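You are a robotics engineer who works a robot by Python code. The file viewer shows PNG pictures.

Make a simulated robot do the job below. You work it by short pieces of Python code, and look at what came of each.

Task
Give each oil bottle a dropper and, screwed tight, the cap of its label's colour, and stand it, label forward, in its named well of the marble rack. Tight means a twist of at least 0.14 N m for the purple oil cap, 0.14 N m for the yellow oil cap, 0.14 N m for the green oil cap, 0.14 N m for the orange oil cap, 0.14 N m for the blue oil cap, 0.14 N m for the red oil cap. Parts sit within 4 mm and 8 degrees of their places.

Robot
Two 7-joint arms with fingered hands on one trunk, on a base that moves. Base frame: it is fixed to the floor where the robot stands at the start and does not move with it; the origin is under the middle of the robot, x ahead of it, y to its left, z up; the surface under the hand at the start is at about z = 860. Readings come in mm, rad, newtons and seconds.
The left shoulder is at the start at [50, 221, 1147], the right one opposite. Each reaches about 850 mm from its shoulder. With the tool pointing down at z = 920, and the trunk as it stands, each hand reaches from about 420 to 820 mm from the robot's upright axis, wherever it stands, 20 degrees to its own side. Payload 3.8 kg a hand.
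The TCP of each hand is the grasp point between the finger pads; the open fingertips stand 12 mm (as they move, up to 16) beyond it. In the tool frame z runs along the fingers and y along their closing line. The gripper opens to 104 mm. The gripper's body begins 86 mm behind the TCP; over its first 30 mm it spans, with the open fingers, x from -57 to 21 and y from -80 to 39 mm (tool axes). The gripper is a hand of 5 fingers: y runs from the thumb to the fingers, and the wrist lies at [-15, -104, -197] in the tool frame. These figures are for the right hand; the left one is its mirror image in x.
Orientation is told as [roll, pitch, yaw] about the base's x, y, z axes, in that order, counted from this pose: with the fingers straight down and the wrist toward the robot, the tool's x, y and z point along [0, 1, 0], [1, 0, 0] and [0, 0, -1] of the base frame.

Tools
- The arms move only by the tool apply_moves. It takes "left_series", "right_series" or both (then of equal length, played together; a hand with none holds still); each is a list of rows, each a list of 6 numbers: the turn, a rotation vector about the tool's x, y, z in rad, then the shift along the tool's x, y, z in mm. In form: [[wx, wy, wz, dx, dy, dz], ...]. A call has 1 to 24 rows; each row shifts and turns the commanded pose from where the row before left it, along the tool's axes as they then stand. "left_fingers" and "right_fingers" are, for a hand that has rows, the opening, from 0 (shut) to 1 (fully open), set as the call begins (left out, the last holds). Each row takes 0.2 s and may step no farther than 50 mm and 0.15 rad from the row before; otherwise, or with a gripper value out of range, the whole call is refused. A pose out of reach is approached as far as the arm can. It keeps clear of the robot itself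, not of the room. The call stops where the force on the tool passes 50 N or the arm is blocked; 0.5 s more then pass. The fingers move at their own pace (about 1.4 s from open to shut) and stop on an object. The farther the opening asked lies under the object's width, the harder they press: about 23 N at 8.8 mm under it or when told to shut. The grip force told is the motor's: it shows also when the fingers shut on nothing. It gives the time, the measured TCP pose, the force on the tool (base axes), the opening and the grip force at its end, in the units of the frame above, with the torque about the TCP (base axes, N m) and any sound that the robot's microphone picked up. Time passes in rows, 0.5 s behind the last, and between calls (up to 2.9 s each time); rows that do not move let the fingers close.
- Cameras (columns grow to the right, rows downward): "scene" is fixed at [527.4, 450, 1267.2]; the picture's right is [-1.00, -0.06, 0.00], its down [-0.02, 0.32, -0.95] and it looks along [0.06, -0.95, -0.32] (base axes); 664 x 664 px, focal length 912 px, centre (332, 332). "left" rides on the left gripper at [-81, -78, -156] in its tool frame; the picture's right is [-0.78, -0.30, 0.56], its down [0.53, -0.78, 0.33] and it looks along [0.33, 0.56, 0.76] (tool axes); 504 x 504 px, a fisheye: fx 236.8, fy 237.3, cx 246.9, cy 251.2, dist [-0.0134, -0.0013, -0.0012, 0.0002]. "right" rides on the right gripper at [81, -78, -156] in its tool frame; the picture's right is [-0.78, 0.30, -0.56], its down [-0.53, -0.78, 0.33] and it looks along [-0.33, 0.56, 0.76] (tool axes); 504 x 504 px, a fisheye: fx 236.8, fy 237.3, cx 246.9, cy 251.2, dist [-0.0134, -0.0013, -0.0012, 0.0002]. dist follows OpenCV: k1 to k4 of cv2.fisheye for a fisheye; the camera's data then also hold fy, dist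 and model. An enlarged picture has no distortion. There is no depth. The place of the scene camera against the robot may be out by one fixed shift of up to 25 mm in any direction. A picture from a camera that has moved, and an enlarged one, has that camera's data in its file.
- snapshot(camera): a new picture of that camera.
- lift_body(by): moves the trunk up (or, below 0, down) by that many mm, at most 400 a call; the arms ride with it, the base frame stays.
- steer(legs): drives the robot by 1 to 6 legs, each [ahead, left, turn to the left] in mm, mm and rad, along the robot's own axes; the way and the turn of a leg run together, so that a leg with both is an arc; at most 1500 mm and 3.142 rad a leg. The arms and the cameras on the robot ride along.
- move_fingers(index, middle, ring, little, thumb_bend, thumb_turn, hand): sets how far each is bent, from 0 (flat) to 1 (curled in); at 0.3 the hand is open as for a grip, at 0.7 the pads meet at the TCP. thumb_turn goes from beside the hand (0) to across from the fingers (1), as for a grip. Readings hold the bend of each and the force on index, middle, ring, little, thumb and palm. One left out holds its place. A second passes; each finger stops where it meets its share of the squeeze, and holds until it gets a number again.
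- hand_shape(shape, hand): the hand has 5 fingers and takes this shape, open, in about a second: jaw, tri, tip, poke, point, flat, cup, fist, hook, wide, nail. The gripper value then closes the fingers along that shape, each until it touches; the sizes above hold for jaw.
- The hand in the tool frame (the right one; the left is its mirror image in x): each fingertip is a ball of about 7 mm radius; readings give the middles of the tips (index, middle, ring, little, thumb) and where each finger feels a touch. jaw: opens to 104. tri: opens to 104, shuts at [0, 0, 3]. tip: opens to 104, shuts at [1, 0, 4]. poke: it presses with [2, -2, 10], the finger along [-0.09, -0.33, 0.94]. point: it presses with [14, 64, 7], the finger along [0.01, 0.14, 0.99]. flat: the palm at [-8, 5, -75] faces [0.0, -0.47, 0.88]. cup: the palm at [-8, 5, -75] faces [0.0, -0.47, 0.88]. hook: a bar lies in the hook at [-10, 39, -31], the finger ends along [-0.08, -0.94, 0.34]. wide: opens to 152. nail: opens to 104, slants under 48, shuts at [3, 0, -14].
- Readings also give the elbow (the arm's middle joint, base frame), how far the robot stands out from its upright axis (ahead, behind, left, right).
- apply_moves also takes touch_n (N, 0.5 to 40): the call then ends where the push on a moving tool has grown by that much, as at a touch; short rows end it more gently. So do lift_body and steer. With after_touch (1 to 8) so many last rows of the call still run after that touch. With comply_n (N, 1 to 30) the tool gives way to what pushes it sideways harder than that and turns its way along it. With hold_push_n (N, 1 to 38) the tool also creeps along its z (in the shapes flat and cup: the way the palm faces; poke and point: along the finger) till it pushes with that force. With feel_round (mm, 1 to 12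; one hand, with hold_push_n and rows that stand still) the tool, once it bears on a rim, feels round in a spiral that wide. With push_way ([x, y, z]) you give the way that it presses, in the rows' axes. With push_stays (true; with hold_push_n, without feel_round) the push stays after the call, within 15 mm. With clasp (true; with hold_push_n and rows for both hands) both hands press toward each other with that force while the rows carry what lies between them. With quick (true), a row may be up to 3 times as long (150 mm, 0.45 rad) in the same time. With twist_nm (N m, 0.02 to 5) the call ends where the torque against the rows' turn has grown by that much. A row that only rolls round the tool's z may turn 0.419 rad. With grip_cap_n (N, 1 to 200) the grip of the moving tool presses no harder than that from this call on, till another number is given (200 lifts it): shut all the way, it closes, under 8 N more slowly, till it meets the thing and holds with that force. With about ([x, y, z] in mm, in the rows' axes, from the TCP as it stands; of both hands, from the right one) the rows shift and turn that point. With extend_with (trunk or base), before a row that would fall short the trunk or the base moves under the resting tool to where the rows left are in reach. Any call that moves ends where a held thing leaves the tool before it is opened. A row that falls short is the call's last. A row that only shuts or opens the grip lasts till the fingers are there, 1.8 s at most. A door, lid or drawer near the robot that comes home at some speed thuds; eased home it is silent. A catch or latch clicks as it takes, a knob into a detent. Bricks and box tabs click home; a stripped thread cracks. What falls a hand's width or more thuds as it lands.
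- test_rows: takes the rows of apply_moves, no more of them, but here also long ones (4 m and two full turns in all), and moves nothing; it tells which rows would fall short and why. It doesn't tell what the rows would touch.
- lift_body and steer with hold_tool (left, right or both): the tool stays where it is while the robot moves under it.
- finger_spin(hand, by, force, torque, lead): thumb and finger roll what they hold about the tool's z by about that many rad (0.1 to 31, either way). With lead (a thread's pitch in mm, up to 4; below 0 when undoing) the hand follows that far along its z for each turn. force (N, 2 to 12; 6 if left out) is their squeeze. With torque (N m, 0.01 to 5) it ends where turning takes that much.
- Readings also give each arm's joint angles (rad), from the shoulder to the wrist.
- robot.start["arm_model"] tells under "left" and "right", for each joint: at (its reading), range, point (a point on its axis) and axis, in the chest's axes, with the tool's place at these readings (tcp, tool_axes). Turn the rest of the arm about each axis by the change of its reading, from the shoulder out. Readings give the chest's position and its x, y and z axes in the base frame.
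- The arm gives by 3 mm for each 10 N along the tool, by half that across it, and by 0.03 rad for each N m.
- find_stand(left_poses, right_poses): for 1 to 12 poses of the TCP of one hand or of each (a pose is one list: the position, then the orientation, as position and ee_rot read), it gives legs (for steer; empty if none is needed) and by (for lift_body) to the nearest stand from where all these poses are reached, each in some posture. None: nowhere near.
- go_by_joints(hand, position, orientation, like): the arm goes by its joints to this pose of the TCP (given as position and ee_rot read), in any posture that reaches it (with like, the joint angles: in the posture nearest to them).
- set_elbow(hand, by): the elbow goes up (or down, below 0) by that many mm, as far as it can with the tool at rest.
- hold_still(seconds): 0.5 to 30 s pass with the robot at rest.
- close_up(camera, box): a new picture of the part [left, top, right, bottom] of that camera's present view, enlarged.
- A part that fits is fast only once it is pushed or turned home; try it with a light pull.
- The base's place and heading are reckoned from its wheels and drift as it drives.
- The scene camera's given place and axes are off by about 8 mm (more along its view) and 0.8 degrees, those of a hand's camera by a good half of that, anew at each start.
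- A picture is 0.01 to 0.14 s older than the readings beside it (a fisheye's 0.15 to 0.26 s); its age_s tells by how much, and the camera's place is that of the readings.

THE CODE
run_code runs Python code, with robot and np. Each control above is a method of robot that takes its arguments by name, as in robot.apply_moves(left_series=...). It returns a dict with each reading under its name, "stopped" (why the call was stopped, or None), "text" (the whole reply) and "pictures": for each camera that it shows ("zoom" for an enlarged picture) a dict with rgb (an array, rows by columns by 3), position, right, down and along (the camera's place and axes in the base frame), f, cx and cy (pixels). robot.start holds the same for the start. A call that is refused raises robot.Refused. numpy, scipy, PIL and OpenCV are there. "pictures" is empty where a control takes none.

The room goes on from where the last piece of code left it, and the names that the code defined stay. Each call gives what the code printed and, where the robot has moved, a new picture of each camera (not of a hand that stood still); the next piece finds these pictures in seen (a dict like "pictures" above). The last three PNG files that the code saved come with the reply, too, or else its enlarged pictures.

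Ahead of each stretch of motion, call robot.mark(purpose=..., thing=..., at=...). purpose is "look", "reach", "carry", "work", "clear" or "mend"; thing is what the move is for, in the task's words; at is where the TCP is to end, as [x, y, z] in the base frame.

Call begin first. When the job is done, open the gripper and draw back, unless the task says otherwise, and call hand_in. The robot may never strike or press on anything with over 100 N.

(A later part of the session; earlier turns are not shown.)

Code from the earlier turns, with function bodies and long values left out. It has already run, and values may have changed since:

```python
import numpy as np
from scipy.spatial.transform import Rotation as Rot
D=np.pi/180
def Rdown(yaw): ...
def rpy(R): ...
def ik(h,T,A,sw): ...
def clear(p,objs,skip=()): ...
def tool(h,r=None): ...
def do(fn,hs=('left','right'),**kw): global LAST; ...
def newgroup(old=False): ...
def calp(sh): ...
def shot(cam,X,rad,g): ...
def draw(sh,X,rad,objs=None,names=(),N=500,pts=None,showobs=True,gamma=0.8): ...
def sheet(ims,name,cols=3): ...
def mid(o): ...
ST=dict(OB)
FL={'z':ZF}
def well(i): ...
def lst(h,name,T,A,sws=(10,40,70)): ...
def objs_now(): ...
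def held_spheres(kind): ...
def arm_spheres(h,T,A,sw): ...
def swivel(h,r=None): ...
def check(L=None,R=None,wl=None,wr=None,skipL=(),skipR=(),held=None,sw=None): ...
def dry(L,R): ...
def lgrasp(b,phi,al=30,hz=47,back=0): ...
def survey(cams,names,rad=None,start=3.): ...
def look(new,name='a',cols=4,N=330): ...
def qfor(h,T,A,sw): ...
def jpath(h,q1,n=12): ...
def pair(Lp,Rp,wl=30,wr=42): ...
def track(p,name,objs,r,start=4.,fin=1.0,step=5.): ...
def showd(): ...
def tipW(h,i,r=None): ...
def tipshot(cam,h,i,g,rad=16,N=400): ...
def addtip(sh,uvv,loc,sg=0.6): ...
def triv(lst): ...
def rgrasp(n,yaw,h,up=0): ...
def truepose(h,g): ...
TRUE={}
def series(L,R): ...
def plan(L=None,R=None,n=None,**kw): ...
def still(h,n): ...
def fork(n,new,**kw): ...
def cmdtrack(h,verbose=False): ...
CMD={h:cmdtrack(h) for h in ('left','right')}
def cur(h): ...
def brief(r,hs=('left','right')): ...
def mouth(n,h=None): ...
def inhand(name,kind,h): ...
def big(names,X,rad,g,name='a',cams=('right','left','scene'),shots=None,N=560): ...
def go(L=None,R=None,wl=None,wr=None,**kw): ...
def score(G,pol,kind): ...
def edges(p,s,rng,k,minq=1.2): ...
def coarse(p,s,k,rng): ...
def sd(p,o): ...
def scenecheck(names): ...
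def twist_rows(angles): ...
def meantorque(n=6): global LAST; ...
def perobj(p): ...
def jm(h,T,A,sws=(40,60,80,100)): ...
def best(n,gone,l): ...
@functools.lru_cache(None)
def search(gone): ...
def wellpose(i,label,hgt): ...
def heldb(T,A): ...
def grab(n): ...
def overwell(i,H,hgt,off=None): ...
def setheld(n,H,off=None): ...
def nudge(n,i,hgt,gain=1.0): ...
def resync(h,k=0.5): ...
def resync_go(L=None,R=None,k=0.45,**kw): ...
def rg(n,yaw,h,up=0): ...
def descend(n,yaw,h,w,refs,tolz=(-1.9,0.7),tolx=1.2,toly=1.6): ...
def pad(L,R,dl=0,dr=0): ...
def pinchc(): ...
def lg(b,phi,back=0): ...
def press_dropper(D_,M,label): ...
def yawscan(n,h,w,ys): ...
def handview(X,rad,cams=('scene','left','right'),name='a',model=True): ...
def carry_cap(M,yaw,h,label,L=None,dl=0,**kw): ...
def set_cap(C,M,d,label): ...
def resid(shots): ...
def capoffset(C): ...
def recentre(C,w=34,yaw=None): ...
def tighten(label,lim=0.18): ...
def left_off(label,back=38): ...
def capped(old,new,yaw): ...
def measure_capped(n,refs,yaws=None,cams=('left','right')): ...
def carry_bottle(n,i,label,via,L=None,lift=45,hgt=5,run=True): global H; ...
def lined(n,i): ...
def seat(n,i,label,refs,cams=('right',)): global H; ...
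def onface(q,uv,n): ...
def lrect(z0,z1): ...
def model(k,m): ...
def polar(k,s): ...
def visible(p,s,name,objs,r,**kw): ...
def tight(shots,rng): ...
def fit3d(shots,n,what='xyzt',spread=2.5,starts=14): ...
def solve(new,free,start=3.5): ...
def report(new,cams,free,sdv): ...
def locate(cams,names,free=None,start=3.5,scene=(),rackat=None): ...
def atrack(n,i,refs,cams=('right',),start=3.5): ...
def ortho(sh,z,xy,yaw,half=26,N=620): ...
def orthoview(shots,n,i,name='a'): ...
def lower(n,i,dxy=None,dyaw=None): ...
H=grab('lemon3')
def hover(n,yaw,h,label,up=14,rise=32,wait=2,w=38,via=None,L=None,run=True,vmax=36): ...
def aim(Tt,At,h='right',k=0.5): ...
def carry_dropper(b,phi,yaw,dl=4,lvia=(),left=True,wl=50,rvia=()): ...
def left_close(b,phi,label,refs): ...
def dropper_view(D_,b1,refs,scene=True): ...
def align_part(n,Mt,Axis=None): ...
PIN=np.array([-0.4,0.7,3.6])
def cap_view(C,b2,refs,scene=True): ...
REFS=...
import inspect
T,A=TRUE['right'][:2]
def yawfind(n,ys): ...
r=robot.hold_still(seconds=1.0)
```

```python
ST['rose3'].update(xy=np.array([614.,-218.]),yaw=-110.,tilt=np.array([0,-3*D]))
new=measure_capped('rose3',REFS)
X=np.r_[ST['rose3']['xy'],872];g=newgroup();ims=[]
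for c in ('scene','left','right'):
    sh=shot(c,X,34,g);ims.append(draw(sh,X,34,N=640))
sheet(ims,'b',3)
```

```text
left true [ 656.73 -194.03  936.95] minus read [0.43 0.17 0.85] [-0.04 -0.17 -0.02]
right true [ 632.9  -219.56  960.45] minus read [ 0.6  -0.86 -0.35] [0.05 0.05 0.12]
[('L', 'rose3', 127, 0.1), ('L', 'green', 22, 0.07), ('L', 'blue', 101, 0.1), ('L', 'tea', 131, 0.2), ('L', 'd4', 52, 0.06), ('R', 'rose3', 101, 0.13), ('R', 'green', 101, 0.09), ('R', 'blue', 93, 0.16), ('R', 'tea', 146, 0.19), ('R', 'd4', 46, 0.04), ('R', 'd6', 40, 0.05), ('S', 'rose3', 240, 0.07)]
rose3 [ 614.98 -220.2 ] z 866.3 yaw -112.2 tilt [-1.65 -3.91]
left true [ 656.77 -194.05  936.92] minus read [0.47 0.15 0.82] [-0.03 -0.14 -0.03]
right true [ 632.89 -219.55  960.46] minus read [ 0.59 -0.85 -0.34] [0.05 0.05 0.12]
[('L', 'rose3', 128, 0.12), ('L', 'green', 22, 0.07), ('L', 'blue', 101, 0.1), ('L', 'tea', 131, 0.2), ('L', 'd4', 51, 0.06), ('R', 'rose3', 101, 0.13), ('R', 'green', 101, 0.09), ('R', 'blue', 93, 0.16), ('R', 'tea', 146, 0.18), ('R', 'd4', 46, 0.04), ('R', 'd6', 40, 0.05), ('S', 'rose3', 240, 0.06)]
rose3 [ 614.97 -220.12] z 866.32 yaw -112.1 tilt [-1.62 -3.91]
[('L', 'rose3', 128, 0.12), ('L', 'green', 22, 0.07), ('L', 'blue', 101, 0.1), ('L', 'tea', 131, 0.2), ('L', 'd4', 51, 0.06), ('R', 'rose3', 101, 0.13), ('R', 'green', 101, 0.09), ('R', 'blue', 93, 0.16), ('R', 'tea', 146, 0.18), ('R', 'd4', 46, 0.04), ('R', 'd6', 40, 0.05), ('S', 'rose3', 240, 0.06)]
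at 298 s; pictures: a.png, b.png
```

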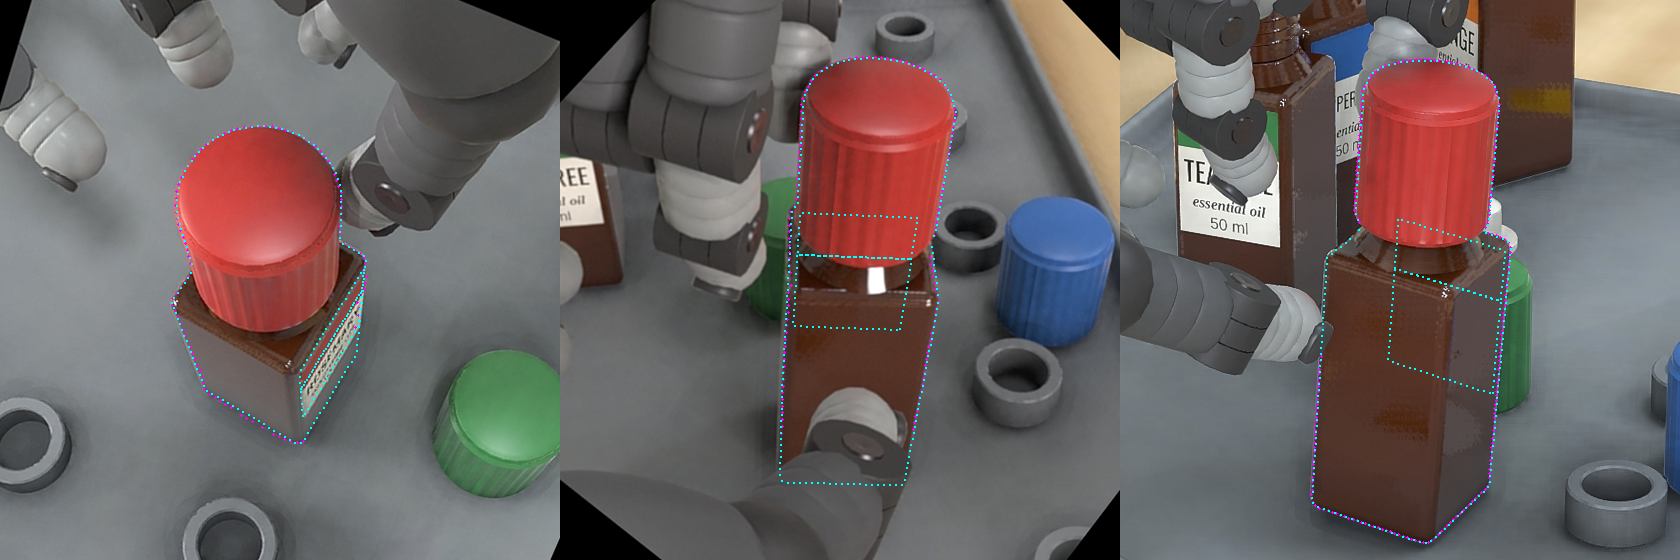

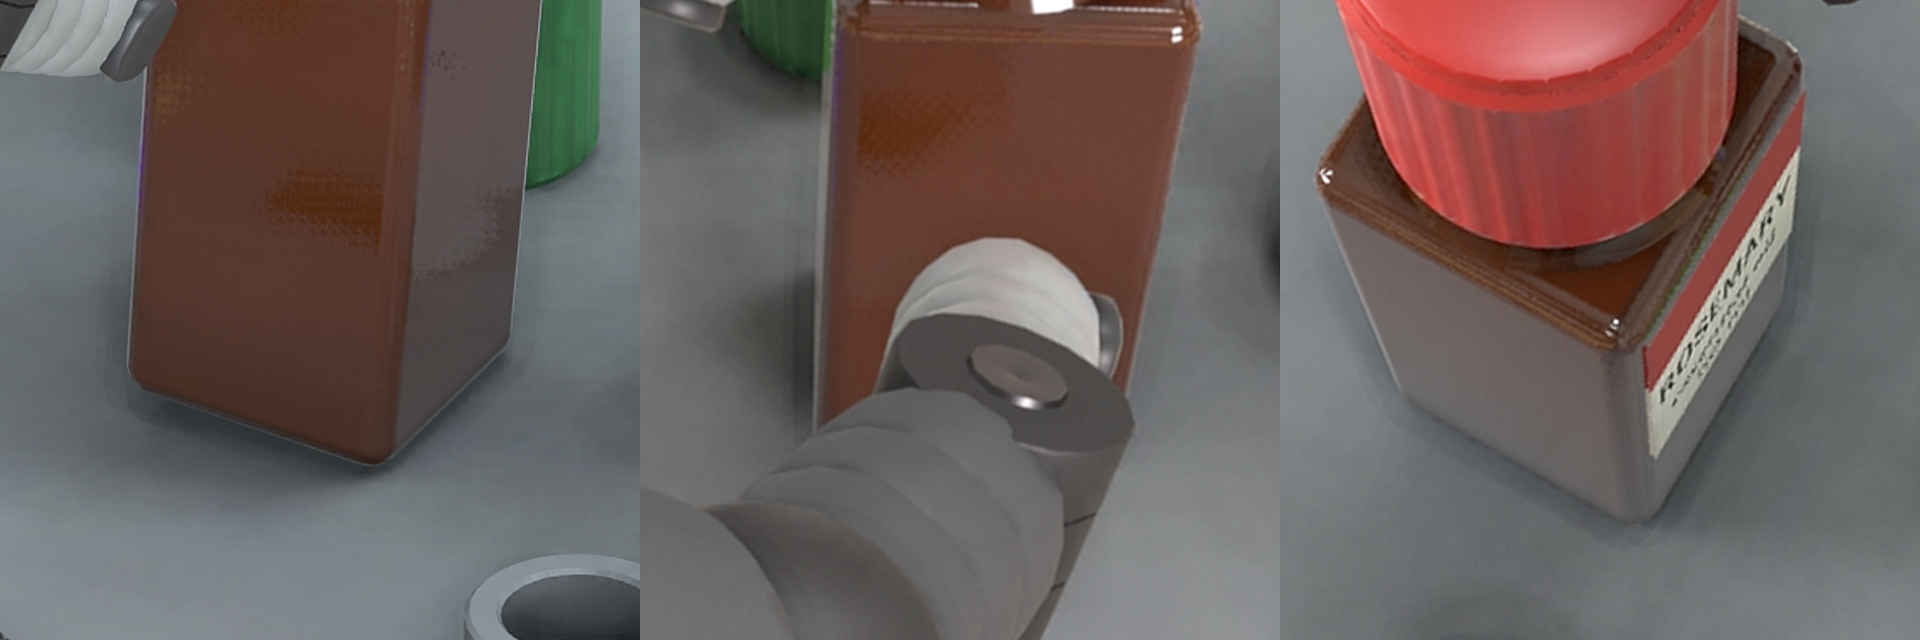

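```python
CMD['right']=tool('right');Tc,Ac=cur('right');off=TRUE['right'][0]-Tc
A1=Rdown(46);Tt=np.array([615.2,-220.2,FL['z']+72.4+20.5])-A1@PIN-np.array([0.9,-0.4,-0.5])
p1=Tc+Ac@np.array([0,-8.5,0]);print(Tt,(Tt-Tc)@Ac)
_,R=plan(R=[(p1,Ac),(Tt,A1)],blend=3,vmax=4.5)
ST['rose3'].update(xy=np.array([615.2,-220.2]),z=FL['z'],tilt=np.zeros(2))
print(len(R),[((p[0]-Tc)@Ac).round(1) for p in R]);check(None,R,wr=42,skipR=['floor']);print(dry(None,R))
robot.mark(purpose='mend',thing='let the rosemary oil bottle stand and take its cap again',at=Tt.round().tolist())
r=go(None,R,wr=42)
new=measure_capped('rose3',REFS);T,A=TRUE['right'][:2];print('cap in tool',(mouth('rose3',92.5)-T)@A)
```

```text
[ 613.53 -220.03  962.07] [ 14.46 -12.05  -1.26]
8 [array([ 0. , -1.3, -0. ]), array([ 0. , -4.3, -0. ]), array([ 0.8, -8.6, -0.1]), array([ 5.1, -9.8, -0.4]), array([  9.5, -10.8,  -0.8]), array([ 12.5, -11.6,  -1.1]), array([ 14. , -11.9,  -1.2]), array([ 14.5, -12.1,  -1.3])]
right sw 68 clear [(1, 'rose3'), (3, 'rose3'), (7, 'rose3'), (6, 'rose3'), (6, 'rose3'), (6, 'rose3'), (6, 'rose3'), (5, 'rose3')] 
   joint margin [0.64, 0.63, 0.61, 0.58, 0.54, 0.52, 0.51, 0.51]
hand-hand [25, 26, 27, 26, 25, 25, 24, 24]
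['every row is in reach']
True
t 299.6 stopped: None
  right [612.4, -217.5, 963.3] rpy [-0.1 -0.1 45.9] F [0.6, -0.3, -0.4] M [-0.01, -0.05, -0.03] w 43.3 grip 0.0 [0.1, 0.1, 0.0, 0.0, 0.0, 0.1]
     q [1.269, 0.78, -1.03, 2.007, 1.229, -1.258, 0.22] elbow [361.6, -555.9, 1060.6] tips [[0.5, 27.9, 4.1], [0.3, -28.5, 3.1]]
    right read-aim [-1.13  2.53  1.23] aim [ 613.53 -220.03  962.07]
left true [ 656.85 -194.04  936.98] minus read [0.55 0.06 0.88] [-0.05 -0.11 -0.06]
right true [ 612.9  -218.99  962.44] minus read [ 0.5  -1.49 -0.86] [-0.21 -0.02  0.66]
[('L', 'rose3', 82, 0.09), ('L', 'green', 17, 0.05), ('L', 'blue', 101, 0.08), ('L', 'tea', 180, 0.15), ('L', 'd4', 52, 0.06), ('L', 'd6', 17, 0.11), ('R', 'rose3', 96, 0.13), ('R', 'green', 104, 0.06), ('R', 'blue', 101, 0.07), ('R', 'tea', 154, 0.17), ('R', 'd4', 45, 0.03), ('R', 'd6', 44, 0.08), ('S', 'rose3', 228, 0.08)]
rose3 [ 615.15 -220.54] z 865.14 yaw -111.4 tilt [-0.23 -0.01]
left true [ 656.85 -194.04  936.97] minus read [0.55 0.06 0.87] [-0.05 -0.11 -0.05]
right true [ 612.9  -218.99  962.44] minus read [ 0.5  -1.49 -0.86] [-0.21 -0.02  0.67]
[('L', 'rose3', 83, 0.09), ('L', 'green', 17, 0.06), ('L', 'blue', 101, 0.08), ('L', 'tea', 180, 0.16), ('L', 'd4', 51, 0.05), ('L', 'd6', 17, 0.1), ('R', 'rose3', 97, 0.13), ('R', 'green', 104, 0.06), ('R', 'blue', 101, 0.07), ('R', 'tea', 153, 0.18), ('R', 'd4', 45, 0.04), ('R', 'd6', 44, 0.08), ('S', 'rose3', 228, 0.08)]
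rose3 [ 615.15 -220.55] z 865.14 yaw -111.4 tilt [-0.23 -0.  ]
[('L', 'rose3', 83, 0.09), ('L', 'green', 17, 0.06), ('L', 'blue', 101, 0.08), ('L', 'tea', 180, 0.16), ('L', 'd4', 51, 0.05), ('L', 'd6', 17, 0.1), ('R', 'rose3', 97, 0.13), ('R', 'green', 104, 0.06), ('R', 'blue', 101, 0.07), ('R', 'tea', 153, 0.18), ('R', 'd4', 45, 0.04), ('R', 'd6', 44, 0.08), ('S', 'rose3', 228, 0.08)]
cap in tool [-2.42  0.69  4.8 ]
at 300 s; pictures: scene, right, a.png
```

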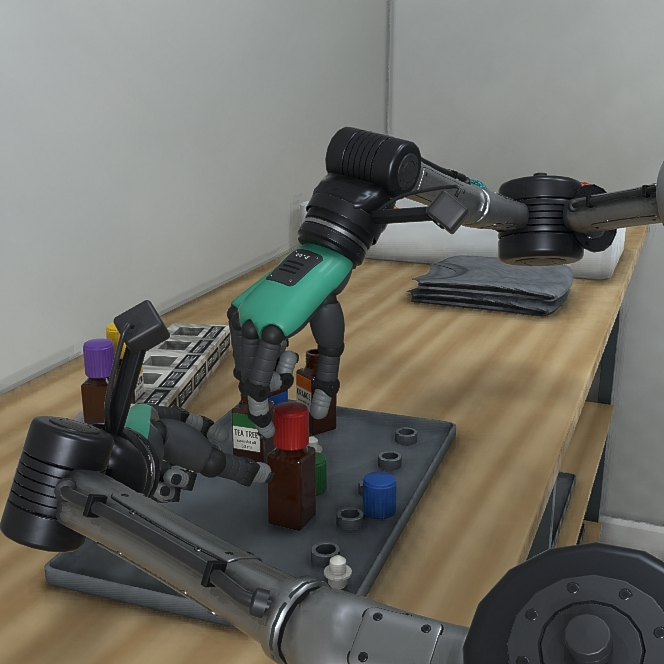

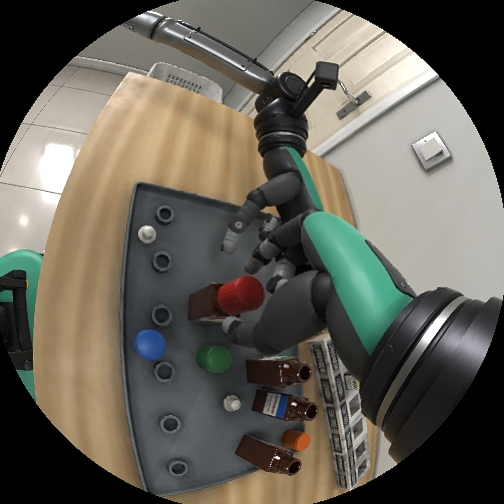

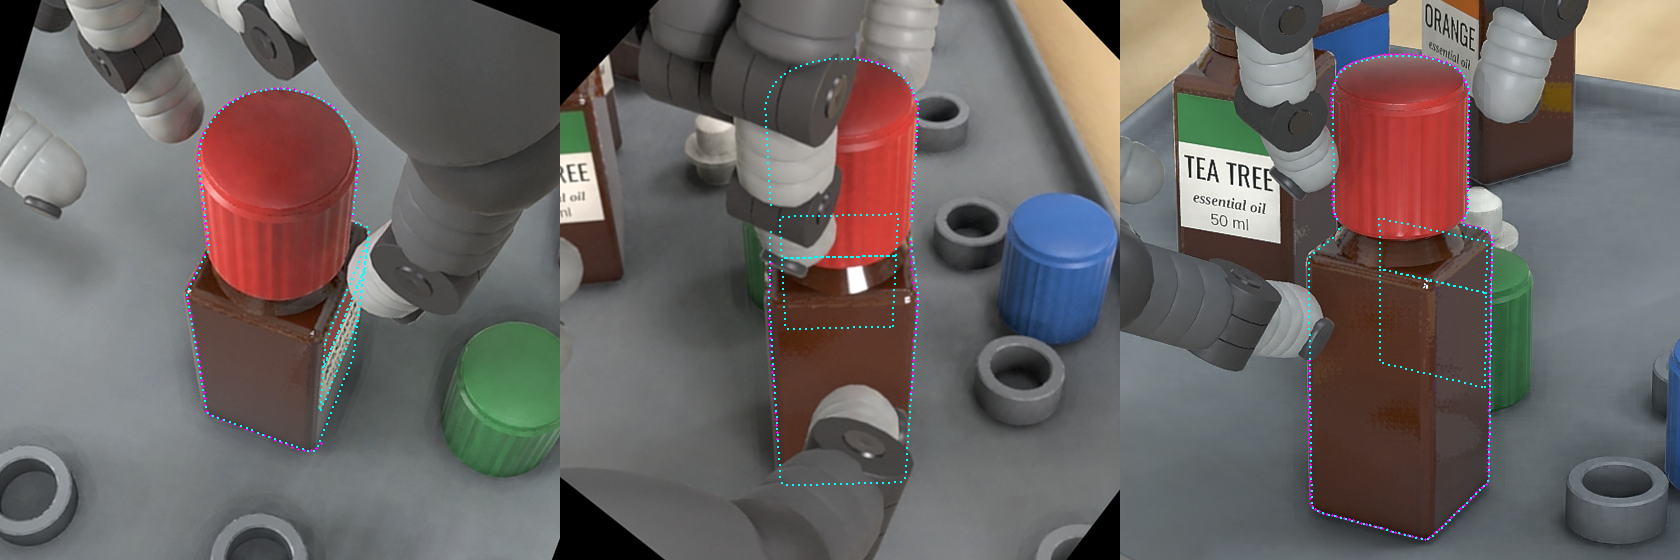

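```python
def cent(n,h=92.5):
    T,A=TRUE['right'][:2];e=(mouth(n,h)-T)@A;print('cap in tool',e);return e
Tc,Ac=cur('right');Tn=Tc+Ac@np.array([-2.3,0,1.0])
r=go(None,[(Tc+0.7*(Tn-Tc),Ac),(Tn,Ac)],wr=35)
new=measure_capped('rose3',REFS);e=cent('rose3')
if abs(e[0]+0.2)<1.0 and abs(e[1]-0.5)<1.6:
    r=go(None,still('right',3),wr=0,grip_cap_n=20);new=measure_capped('rose3',REFS);e=cent('rose3')
```

```text
t 300.5 stopped: None
  right [614.5, -220.8, 963.0] rpy [ 0.1 -0.2 46. ] F [-0.1, 0.2, -0.4] M [0.01, 0.0, 0.0] w 33.6 grip 0.1 [0.1, 0.0, 0.0, 0.0, 0.0, 0.0]
     q [1.267, 0.782, -1.028, 2.0, 1.232, -1.255, 0.208] elbow [363.1, -559.1, 1061.9] tips [[1.2, 21.5, 2.8], [-0.6, -22.4, 1.6]]
    right read-aim [-0.68  0.82  1.93] aim [ 615.18 -221.62  961.07]
left true [ 656.78 -194.04  937.06] minus read [0.48 0.16 0.96] [-0.04 -0.15 -0.05]
right true [ 615.34 -221.88  963.06] minus read [ 0.84 -1.08  0.06] [ 0.07 -0.03  0.09]
[('L', 'rose3', 88, 0.08), ('L', 'green', 23, 0.04), ('L', 'blue', 101, 0.08), ('L', 'tea', 180, 0.15), ('L', 'd4', 52, 0.05), ('L', 'd6', 14, 0.06), ('R', 'rose3', 102, 0.13), ('R', 'green', 104, 0.06), ('R', 'blue', 101, 0.1), ('R', 'tea', 157, 0.17), ('R', 'd4', 43, 0.04), ('R', 'd6', 43, 0.08), ('S', 'rose3', 223, 0.07)]
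rose3 [ 615.02 -220.49] z 865.2 yaw -111.8 tilt [-0.2   0.03]
left true [ 656.78 -194.04  937.05] minus read [0.48 0.16 0.95] [-0.04 -0.15 -0.05]
right true [ 615.34 -221.88  963.06] minus read [ 0.84 -1.08  0.06] [ 0.07 -0.03  0.09]
[('L', 'rose3', 88, 0.08), ('L', 'green', 23, 0.03), ('L', 'blue', 101, 0.08), ('L', 'tea', 180, 0.14), ('L', 'd4', 52, 0.05), ('L', 'd6', 14, 0.07), ('R', 'rose3', 102, 0.13), ('R', 'green', 104, 0.06), ('R', 'blue', 101, 0.1), ('R', 'tea', 156, 0.17), ('R', 'd4', 43, 0.04), ('R', 'd6', 43, 0.09), ('S', 'rose3', 223, 0.07)]
rose3 [ 615.01 -220.48] z 865.21 yaw -111.8 tilt [-0.19  0.03]
[('L', 'rose3', 88, 0.08), ('L', 'green', 23, 0.03), ('L', 'blue', 101, 0.08), ('L', 'tea', 180, 0.14), ('L', 'd4', 52, 0.05), ('L', 'd6', 14, 0.07), ('R', 'rose3', 102, 0.13), ('R', 'green', 104, 0.06), ('R', 'blue', 101, 0.1), ('R', 'tea', 156, 0.17), ('R', 'd4', 43, 0.04), ('R', 'd6', 43, 0.09), ('S', 'rose3', 223, 0.07)]
cap in tool [1.37 1.02 5.36]
at 300 s; pictures: scene, right, a.png
```

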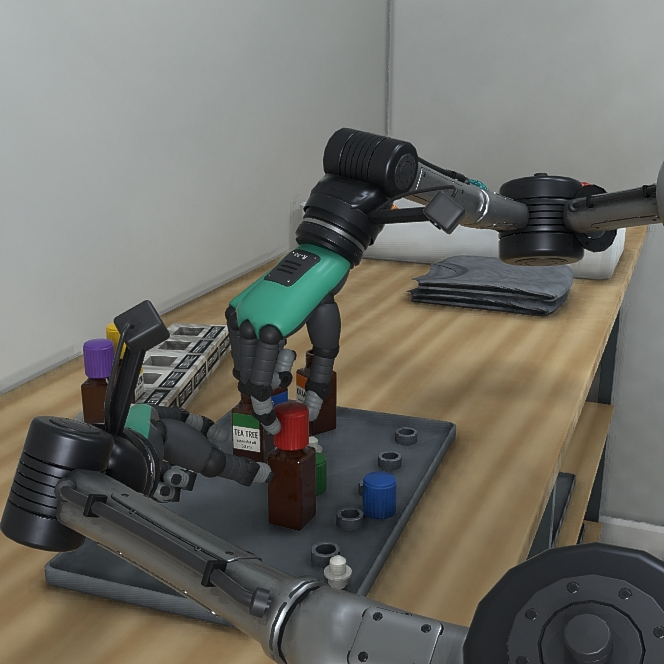

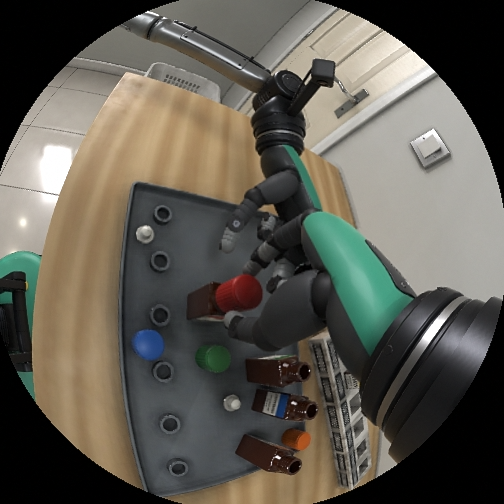

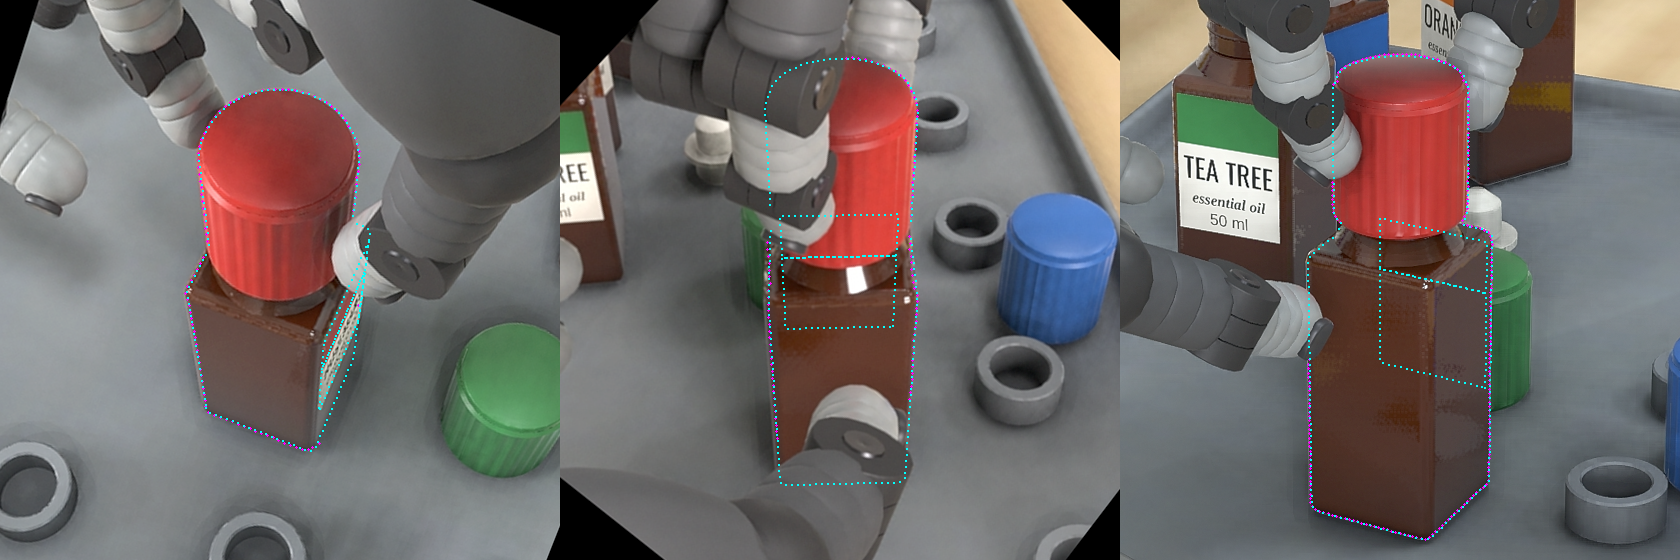

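```python
Tc,Ac=cur('right');Tn=Tc+Ac@np.array([0.6,0,0.5])
r=go(None,[(Tn,Ac)]*3,wr=0,grip_cap_n=18);new=measure_capped('rose3',REFS);e=cent('rose3')
```

```text
t 302.2 stopped: None
  right [614.8, -220.4, 960.9] rpy [ 0.1 -0.2 46. ] F [0.7, -0.4, -0.2] M [-0.01, 0.01, 0.03] w 22.0 grip 17.8 [16.8, 0.1, 0.0, 0.1, 16.8, 0.0]
     q [1.265, 0.782, -1.028, 2.002, 1.23, -1.255, 0.211] elbow [360.7, -555.4, 1061.7] tips [[-0.5, 17.7, 4.0], [0.5, -19.9, 4.3]]
  > left_mean force: [-0.18, -0.05, -0.14]
  > right_mean force: [-0.13, 0.1, 0.12]
  > right_touch: [[-0.2, 12.7, 4.1], -, -, -, [0.3, -15.2, 3.2]]
    right read-aim [0.05 0.81 0.33] aim [ 614.75 -221.21  960.57]
left true [ 656.73 -194.04  936.98] minus read [0.43 0.16 0.88] [-0.08 -0.12 -0.05]
right true [ 616.66 -219.96  959.65] minus read [ 1.86  0.44 -1.25] [0.12 0.03 0.16]
[('L', 'rose3', 86, 0.09), ('L', 'green', 27, 0.04), ('L', 'blue', 101, 0.08), ('L', 'tea', 180, 0.14), ('L', 'd4', 50, 0.05), ('L', 'd6', 16, 0.16), ('R', 'rose3', 101, 0.14), ('R', 'green', 105, 0.04), ('R', 'blue', 102, 0.09), ('R', 'tea', 157, 0.17), ('R', 'd4', 45, 0.04), ('R', 'd6', 45, 0.08), ('S', 'rose3', 220, 0.05)]
rose3 [ 615.01 -221.02] z 865.32 yaw -113.1 tilt [-0.5  -0.54]
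left true [ 656.75 -194.05  937.  ] minus read [0.45 0.15 0.9 ] [-0.07 -0.12 -0.05]
right true [ 616.64 -219.95  959.64] minus read [ 1.84  0.45 -1.26] [0.11 0.02 0.16]
[('L', 'rose3', 87, 0.09), ('L', 'green', 27, 0.04), ('L', 'blue', 101, 0.08), ('L', 'tea', 180, 0.14), ('L', 'd4', 50, 0.05), ('L', 'd6', 16, 0.13), ('R', 'rose3', 103, 0.14), ('R', 'green', 105, 0.05), ('R', 'blue', 103, 0.09), ('R', 'tea', 157, 0.18), ('R', 'd4', 45, 0.04), ('R', 'd6', 45, 0.08), ('S', 'rose3', 220, 0.05)]
rose3 [ 615.01 -220.96] z 865.34 yaw -113.2 tilt [-0.45 -0.53]
[('L', 'rose3', 87, 0.09), ('L', 'green', 27, 0.04), ('L', 'blue', 101, 0.08), ('L', 'tea', 180, 0.14), ('L', 'd4', 50, 0.05), ('L', 'd6', 16, 0.13), ('R', 'rose3', 103, 0.14), ('R', 'green', 105, 0.05), ('R', 'blue', 103, 0.09), ('R', 'tea', 157, 0.18), ('R', 'd4', 45, 0.04), ('R', 'd6', 45, 0.08), ('S', 'rose3', 220, 0.05)]
cap in tool [ 1.59 -1.94  1.8 ]
at 302 s; pictures: scene, right, a.png
```

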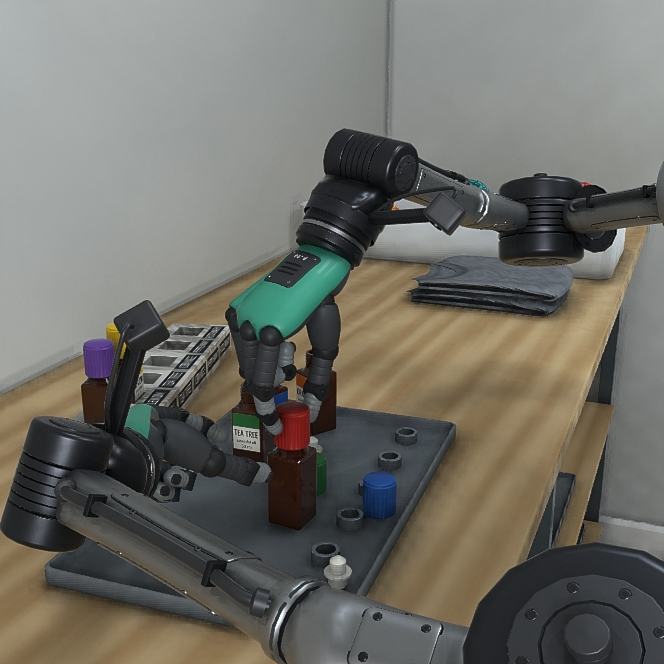

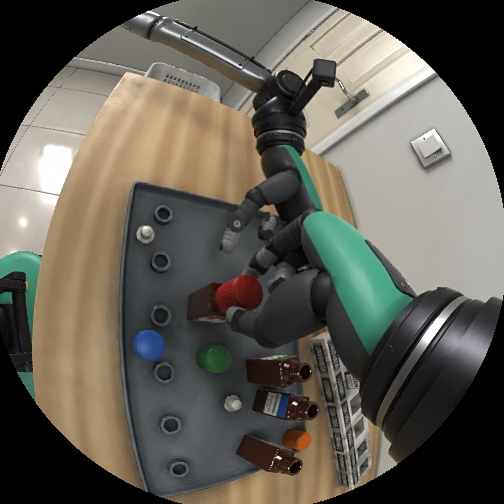

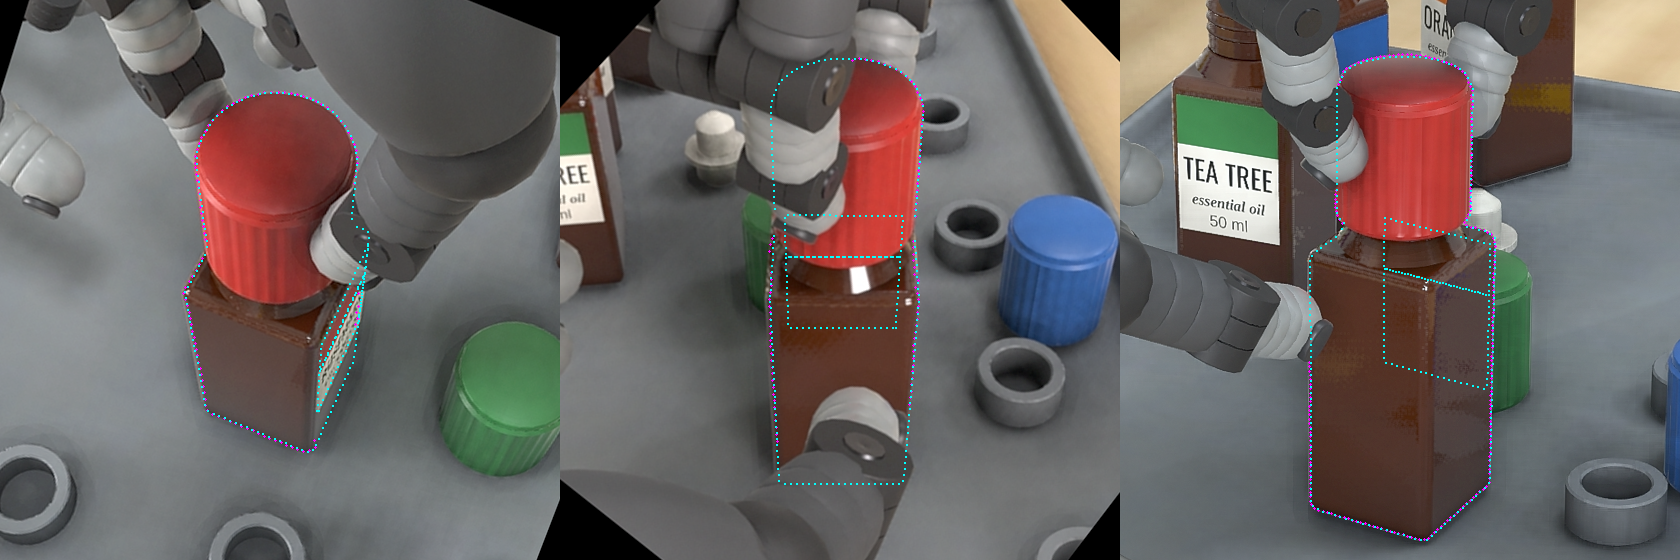

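```python
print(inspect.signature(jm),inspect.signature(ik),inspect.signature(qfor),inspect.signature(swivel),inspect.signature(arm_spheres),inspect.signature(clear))
def capR(xy,yaw,h=92.9):
    A=Rdown(yaw);return np.r_[xy,FL['z']+h]-A@PIN,A
for b,phi in (('tea',-107),('pep',-129.4),('ora',-141),('ora',-51)):
    Lp=lgrasp(b,phi,27,46);print(b,phi,'jmL',round(jm('left',*Lp),2))
    print('  ',[(y,pair(Lp,capR(ST[b]['xy'],y),30,32)[0],round(jm('right',*capR(ST[b]['xy'],y)),2)) for y in range(-100,141,15)])
for i in (3,4,5,6):
    print('well',i,[(y,round(jm('right',*capR(well(i),y,92.9+5)),2),round(jm('right',*capR(well(i),y,92.9+45)),2)) for y in range(-90,61,10)])
for b in ('tea','pep','ora'):
    print(b,[(p,round(jm('left',*lgrasp(b,p,27,46)),2)) for p in range(-160,1,10)])
```

```text
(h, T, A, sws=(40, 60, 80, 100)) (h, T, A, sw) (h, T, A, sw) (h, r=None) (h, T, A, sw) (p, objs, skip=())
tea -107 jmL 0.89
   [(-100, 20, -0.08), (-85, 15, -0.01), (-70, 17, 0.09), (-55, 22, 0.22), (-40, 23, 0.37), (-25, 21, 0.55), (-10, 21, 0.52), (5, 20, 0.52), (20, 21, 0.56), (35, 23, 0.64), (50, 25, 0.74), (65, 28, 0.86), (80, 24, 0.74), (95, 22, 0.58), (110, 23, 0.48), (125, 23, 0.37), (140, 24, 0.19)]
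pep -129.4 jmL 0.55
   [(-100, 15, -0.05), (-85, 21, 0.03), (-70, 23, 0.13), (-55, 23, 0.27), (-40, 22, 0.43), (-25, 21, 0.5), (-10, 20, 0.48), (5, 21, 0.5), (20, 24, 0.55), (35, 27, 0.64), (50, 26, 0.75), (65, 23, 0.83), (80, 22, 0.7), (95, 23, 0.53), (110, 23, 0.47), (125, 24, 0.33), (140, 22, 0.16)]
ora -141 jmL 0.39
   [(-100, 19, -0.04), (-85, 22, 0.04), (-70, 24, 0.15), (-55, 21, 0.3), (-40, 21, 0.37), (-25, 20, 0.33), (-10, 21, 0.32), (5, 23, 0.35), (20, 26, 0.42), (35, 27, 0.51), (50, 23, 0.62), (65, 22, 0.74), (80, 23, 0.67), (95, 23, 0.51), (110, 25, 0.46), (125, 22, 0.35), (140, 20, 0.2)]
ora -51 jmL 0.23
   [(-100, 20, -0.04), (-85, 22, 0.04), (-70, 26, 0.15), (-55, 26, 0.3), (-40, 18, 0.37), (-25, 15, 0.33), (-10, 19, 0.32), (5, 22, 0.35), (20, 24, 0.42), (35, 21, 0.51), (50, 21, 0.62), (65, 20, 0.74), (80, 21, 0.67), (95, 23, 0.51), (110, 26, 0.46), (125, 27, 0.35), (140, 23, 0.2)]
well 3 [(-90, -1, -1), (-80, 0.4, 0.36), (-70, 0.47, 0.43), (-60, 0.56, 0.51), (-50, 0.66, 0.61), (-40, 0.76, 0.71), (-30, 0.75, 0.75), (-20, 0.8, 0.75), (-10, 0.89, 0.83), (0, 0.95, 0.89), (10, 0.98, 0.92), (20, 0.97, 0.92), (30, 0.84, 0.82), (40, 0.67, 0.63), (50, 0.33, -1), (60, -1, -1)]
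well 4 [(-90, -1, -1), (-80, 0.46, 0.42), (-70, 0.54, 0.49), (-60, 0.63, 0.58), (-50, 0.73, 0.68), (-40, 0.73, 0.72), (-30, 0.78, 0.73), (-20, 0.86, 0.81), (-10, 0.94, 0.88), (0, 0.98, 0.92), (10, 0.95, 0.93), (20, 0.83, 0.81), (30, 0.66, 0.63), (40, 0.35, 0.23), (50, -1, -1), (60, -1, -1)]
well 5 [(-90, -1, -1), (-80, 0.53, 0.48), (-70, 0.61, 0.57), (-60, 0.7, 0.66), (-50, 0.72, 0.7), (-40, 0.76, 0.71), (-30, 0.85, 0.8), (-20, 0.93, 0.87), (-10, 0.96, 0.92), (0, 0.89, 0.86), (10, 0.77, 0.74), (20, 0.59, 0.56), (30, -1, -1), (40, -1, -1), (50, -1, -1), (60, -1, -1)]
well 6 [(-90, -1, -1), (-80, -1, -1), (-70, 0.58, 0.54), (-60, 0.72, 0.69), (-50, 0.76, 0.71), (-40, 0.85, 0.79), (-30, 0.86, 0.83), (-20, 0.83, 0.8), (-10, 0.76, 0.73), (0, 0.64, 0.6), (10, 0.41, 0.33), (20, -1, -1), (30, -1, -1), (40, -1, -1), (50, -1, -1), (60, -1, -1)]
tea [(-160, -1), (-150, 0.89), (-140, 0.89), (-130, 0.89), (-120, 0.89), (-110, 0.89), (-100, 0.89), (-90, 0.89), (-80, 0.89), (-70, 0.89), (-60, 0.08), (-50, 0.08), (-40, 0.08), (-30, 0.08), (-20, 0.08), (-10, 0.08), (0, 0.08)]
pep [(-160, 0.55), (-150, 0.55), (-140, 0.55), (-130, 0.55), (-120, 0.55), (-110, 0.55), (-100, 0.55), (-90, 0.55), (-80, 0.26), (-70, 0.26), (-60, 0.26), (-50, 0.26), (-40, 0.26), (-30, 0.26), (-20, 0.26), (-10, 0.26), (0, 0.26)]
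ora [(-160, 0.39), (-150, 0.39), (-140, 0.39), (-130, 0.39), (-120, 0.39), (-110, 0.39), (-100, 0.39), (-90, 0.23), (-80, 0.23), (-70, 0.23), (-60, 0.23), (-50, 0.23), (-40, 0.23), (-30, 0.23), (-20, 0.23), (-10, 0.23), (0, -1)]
at 302 s; pictures: none, as the robot has not moved
```

```python
yawscan('d5',19,38,range(-40,121,15));yawscan('green',21,41,range(-40,121,15))
for back in (130,150,170,190):
    Lw=lg('tea',-107,back)
    print(back,Lw[0].round(),[pair(Lw,rg('d5',y,19),52,38)[0] for y in (-20,10,40,70)],[pair(Lw,rg('green',y,21),52,41)[0] for y in (-20,10,40,70,110)],[pair(Lw,capR(ST['tea']['xy'],y),52,20)[0] for y in (-20,10,40,70,110)])
def carry2(n,i,pts,L=None,hgt=5,run=True,blend=25,dl=0):
    global H
    H=grab(n);Tw,Aw=overwell(i,H,hgt);T0,A0_=cur('right')
    P=[T0]+[np.array(p,float) for p in pts(T0,Tw)]+[Tw];s=np.r_[0,np.cumsum(np.linalg.norm(np.diff(np.array(P)[:,:2],axis=0),axis=1))]
    rv=Rot.from_matrix(Aw@A0_.T).as_rotvec()
    way=[(p,Rot.from_rotvec(rv*k/s[-1]).as_matrix()@A0_) for p,k in zip(P[1:],s[1:])]
    _,R=plan(R=way,blend=blend,vmax=34)
    if L: L,R=pad(L,R,dl=dl)
    O={k:v for k,v in objs_now().items() if k!=n};print('to',Tw,np.degrees(rpy(Aw)),len(R))
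    check(L,R,skipR=[n,'floor'],skipL=['floor']);print('bottle',[(round(c[0]),c[1]) for c in [clear(heldb(*p),O,['floor']) for p in R]])
    if dry(L,R) and run:
        robot.mark(purpose='carry',thing=f'{LABEL[n[:3]]} oil bottle to its well',at=Tw.round().tolist())
        resync_go(L,R,k=0.7);setheld(n,H);return True
LABEL=dict(ros='rosemary',tea='tea tree',pep='peppermint',ora='orange')
def pts6(T0,Tw):
    u=(Tw-T0)*[1,1,0];u/=np.linalg.norm(u)
    return [T0+[0,0,55],T0+u*45+[0,0,104],T0+u*220+[0,0,104],Tw+[0,0,16]]
L,_=plan(L=[lg('tea',-107,170)],vmax=16)
carry2('rose3',6,pts6,L=L,run=False)
```

```text
d5 [(-40, 5, 'tea', 116, 16, 0.5), (-25, 11, 'tea', 114, 23, 0.67), (-10, 20, 'tea', 115, 30, 0.78), (5, 11, 'tea', 119, 38, 0.82), (20, 2, 'tea', 122, 45, 0.86), (35, 1, 'tea', 127, 39, 0.94), (50, 8, 'tea', 134, 32, 1.04), (65, 17, 'tea', 143, 23, 0.95), (80, 27, 'tea', 145, 17, 0.8), (95, 36, 'tea', 135, 13, 0.62), (110, 29, 'lav3', 126, 12, 0.5)]
green [(-40, 1, 'tea', 20, 66, 0.32), (-25, 0, 'tea', 14, 56, 0.39), (-10, 9, 'tea', 11, 46, 0.34), (5, 7, 'tea', 10, 37, 0.33), (20, 1, 'tea', 13, 31, 0.36), (35, -3, 'tea', 18, 30, 0.41), (50, -3, 'rose', 24, 34, 0.5), (65, -12, 'rose', 31, 36, 0.61), (80, -9, 'rose', 33, 32, 0.73), (95, -4, 'rose', 27, 25, 0.76), (110, -6, 'rose', 23, 25, 0.6)]
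130 [ 695. -204.  971.] [22, 35, 21, 12] [68, 55, 47, 46, 35] [92, 78, 66, 68, 60]
150 [ 701. -187.  981.] [26, 50, 36, 30] [86, 72, 65, 62, 52] [109, 94, 82, 83, 75]
170 [ 706. -170.  990.] [27, 59, 54, 48] [99, 90, 83, 80, 70] [120, 111, 99, 99, 92]
190 [ 711. -153.  999.] [29, 68, 72, 68] [105, 109, 101, 98, 88] [123, 128, 117, 117, 109]
to [ 793.46 -651.55  993.04] [  0.84  -0.2  -25.62] 20
left sw 64 clear [(33, 'rose3'), (36, 'rose3'), (41, 'rose3'), (47, 'rose3'), (53, 'rose3'), (59, 'rose3'), (62, 'rose3'), (63, 'rose3'), (63, 'rose3'), (63, 'rose3'), (63, 'rose3'), (63, 'rose3'), (63, 'rose3'), (63, 'rose3'), (63, 'rose3'), (63, 'rose3'), (63, 'rose3'), (63, 'rose3'), (63, 'rose3'), (63, 'rose3')] 
   joint margin [0.69, 0.72, 0.78, 0.87, 0.94, 0.88, 0.86, 0.85, 0.85, 0.85, 0.85, 0.85, 0.85, 0.85, 0.85, 0.85, 0.85, 0.85, 0.85, 0.85]
right sw 70 clear [(70, 'green'), (90, 'green'), (102, 'tea'), (108, 'tea'), (111, 'tea'), (106, 'tea'), (105, 'tea'), (105, 'pep'), (108, 'pep'), (112, 'lemon3'), (103, 'lemon3'), (102, 'lemon3'), (110, 'lemon3'), (126, 'lemon3'), (125, 'rack'), (118, 'rack'), (111, 'rack'), (102, 'rack'), (93, 'rack'), (89, 'rack')] 
   joint margin [0.52, 0.52, 0.54, 0.58, 0.6, 0.61, 0.62, 0.63, 0.64, 0.65, 0.66, 0.68, 0.7, 0.73, 0.75, 0.78, 0.81, 0.84, 0.82, 0.83]
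hand-hand [35, 46, 69, 93, 111, 127, 148, 173, 200, 229, 258, 286, 298, 308, 320, 336, 354, 366, 365, 364]
bottle [(14, 'r3'), (23, 'green'), (38, 'green'), (48, 'tea'), (32, 'tea'), (20, 'tea'), (19, 'tea'), (20, 'pep'), (26, 'pep'), (48, 'pep'), (68, 'orange'), (68, 'orange'), (58, 'rack'), (48, 'rack'), (39, 'rack'), (32, 'rack'), (25, 'rack'), (16, 'rack'), (7, 'rack'), (3, 'rack')]
['every row is in reach']
at 302 s; pictures: scene
```

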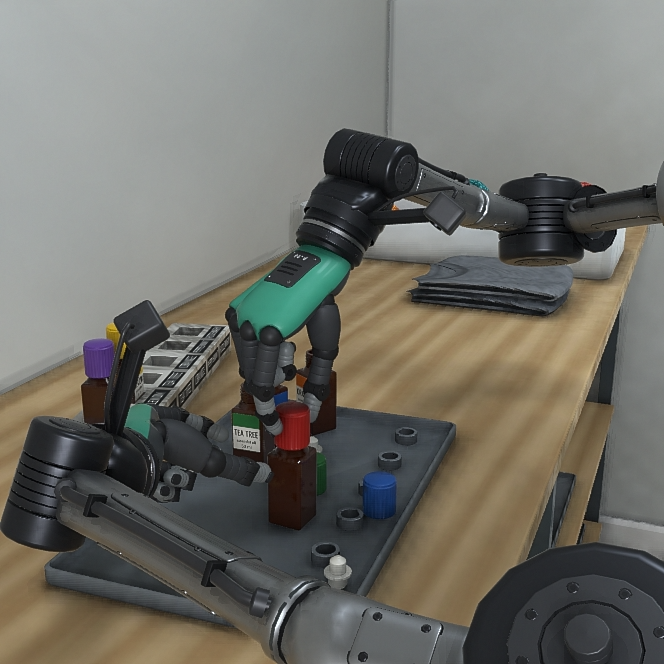

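```python
def pts6(T0,Tw):
    u=(Tw-T0)*[1,1,0];u/=np.linalg.norm(u)
    return [T0+[0,0,55],T0+u*45+[0,0,104],T0+u*220+[0,0,104],Tw+[0,0,24]]
L,_=plan(L=[lg('tea',-107,170)],vmax=16)
if carry2('rose3',6,pts6,L=L,hgt=6):
    RR=['rack','lemon3','orange','ora']
    new=atrack('rose3',6,RR)
```

```text
to [ 793.46 -651.55  994.04] [  0.84  -0.2  -25.62] 20
left sw 64 clear [(33, 'rose3'), (36, 'rose3'), (41, 'rose3'), (47, 'rose3'), (53, 'rose3'), (59, 'rose3'), (62, 'rose3'), (63, 'rose3'), (63, 'rose3'), (63, 'rose3'), (63, 'rose3'), (63, 'rose3'), (63, 'rose3'), (63, 'rose3'), (63, 'rose3'), (63, 'rose3'), (63, 'rose3'), (63, 'rose3'), (63, 'rose3'), (63, 'rose3')] 
   joint margin [0.69, 0.72, 0.78, 0.87, 0.94, 0.88, 0.86, 0.85, 0.85, 0.85, 0.85, 0.85, 0.85, 0.85, 0.85, 0.85, 0.85, 0.85, 0.85, 0.85]
right sw 70 clear [(70, 'green'), (90, 'green'), (102, 'tea'), (108, 'tea'), (111, 'tea'), (106, 'tea'), (105, 'tea'), (105, 'pep'), (108, 'pep'), (111, 'lemon3'), (104, 'lemon3'), (104, 'lemon3'), (113, 'lemon3'), (130, 'lemon3'), (130, 'rack'), (124, 'rack'), (118, 'rack'), (105, 'rack'), (94, 'rack'), (90, 'rack')] 
   joint margin [0.52, 0.52, 0.54, 0.58, 0.6, 0.61, 0.62, 0.63, 0.64, 0.65, 0.66, 0.68, 0.7, 0.72, 0.75, 0.77, 0.81, 0.82, 0.82, 0.83]
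hand-hand [35, 47, 69, 94, 111, 127, 149, 174, 202, 231, 260, 290, 301, 312, 326, 342, 361, 370, 366, 364]
bottle [(14, 'r3'), (23, 'green'), (38, 'green'), (48, 'tea'), (31, 'tea'), (20, 'tea'), (19, 'tea'), (20, 'pep'), (27, 'pep'), (50, 'pep'), (69, 'orange'), (70, 'orange'), (60, 'rack'), (51, 'rack'), (44, 'rack'), (38, 'rack'), (32, 'rack'), (19, 'rack'), (8, 'rack'), (4, 'rack')]
['every row is in reach']
t 306.7 stopped: None
  left [706.5, -170.9, 989.9] rpy [-63.1   0.  -17.3] F [-0.8, -0.7, -0.5] M [0.01, 0.0, -0.01] w 53.8 grip 0.1 [0.0, 0.1, 0.0, 0.0, 0.1, 0.1]
     q [1.258, 0.817, -1.201, 1.658, 1.876, -0.517, 0.614] elbow [422.5, 263.8, 1061.6] tips [[-8.8, 34.3, 4.8], [8.2, 33.9, 3.5], [-0.4, -35.3, 3.0]]
  right [793.3, -651.4, 996.1] rpy [  0.9  -0.1 -25.7] F [-0.1, -0.7, -1.6] M [0.02, -0.03, -0.01] w 21.9 grip 17.9 [16.4, 0.0, 0.0, 0.0, 16.4, 0.1]
     q [1.515, 0.78, -0.934, 0.859, 0.925, -1.22, 0.349] elbow [374.2, -557.1, 1118.9] tips [[-0.5, 17.7, 4.0], [0.5, -19.9, 4.3]]
  > right_touch: [[0.5, 14.2, 4.3], -, -, -, [0.0, -15.2, 2.7]]
    left read-aim [ 0.6  -0.72  0.29] aim [ 705.9  -170.18  989.61]
    right read-aim [-0.16  0.15  2.06] aim [ 793.46 -651.55  994.04]
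right true [ 793.05 -649.67  994.92] minus read [-0.25  1.73 -1.18] [-0.   -0.01  0.03]
[('R', 'rose3', 86, 0.08), ('R', 'rack', 286, 0.12), ('R', 'rack', 286, 0.12), ('S', 'rose3', 254, 0.22)]
rose3 [ 795.48 -651.65] z 898.99 yaw 175.0 tilt [-1.74 -0.3 ]
== rose3 off well [ 1.86 -2.39] foot over top 5.74 yaw err -0.06 tilt [-1.74 -0.3 ]
at 307 s; pictures: scene, right, left, a.png
```

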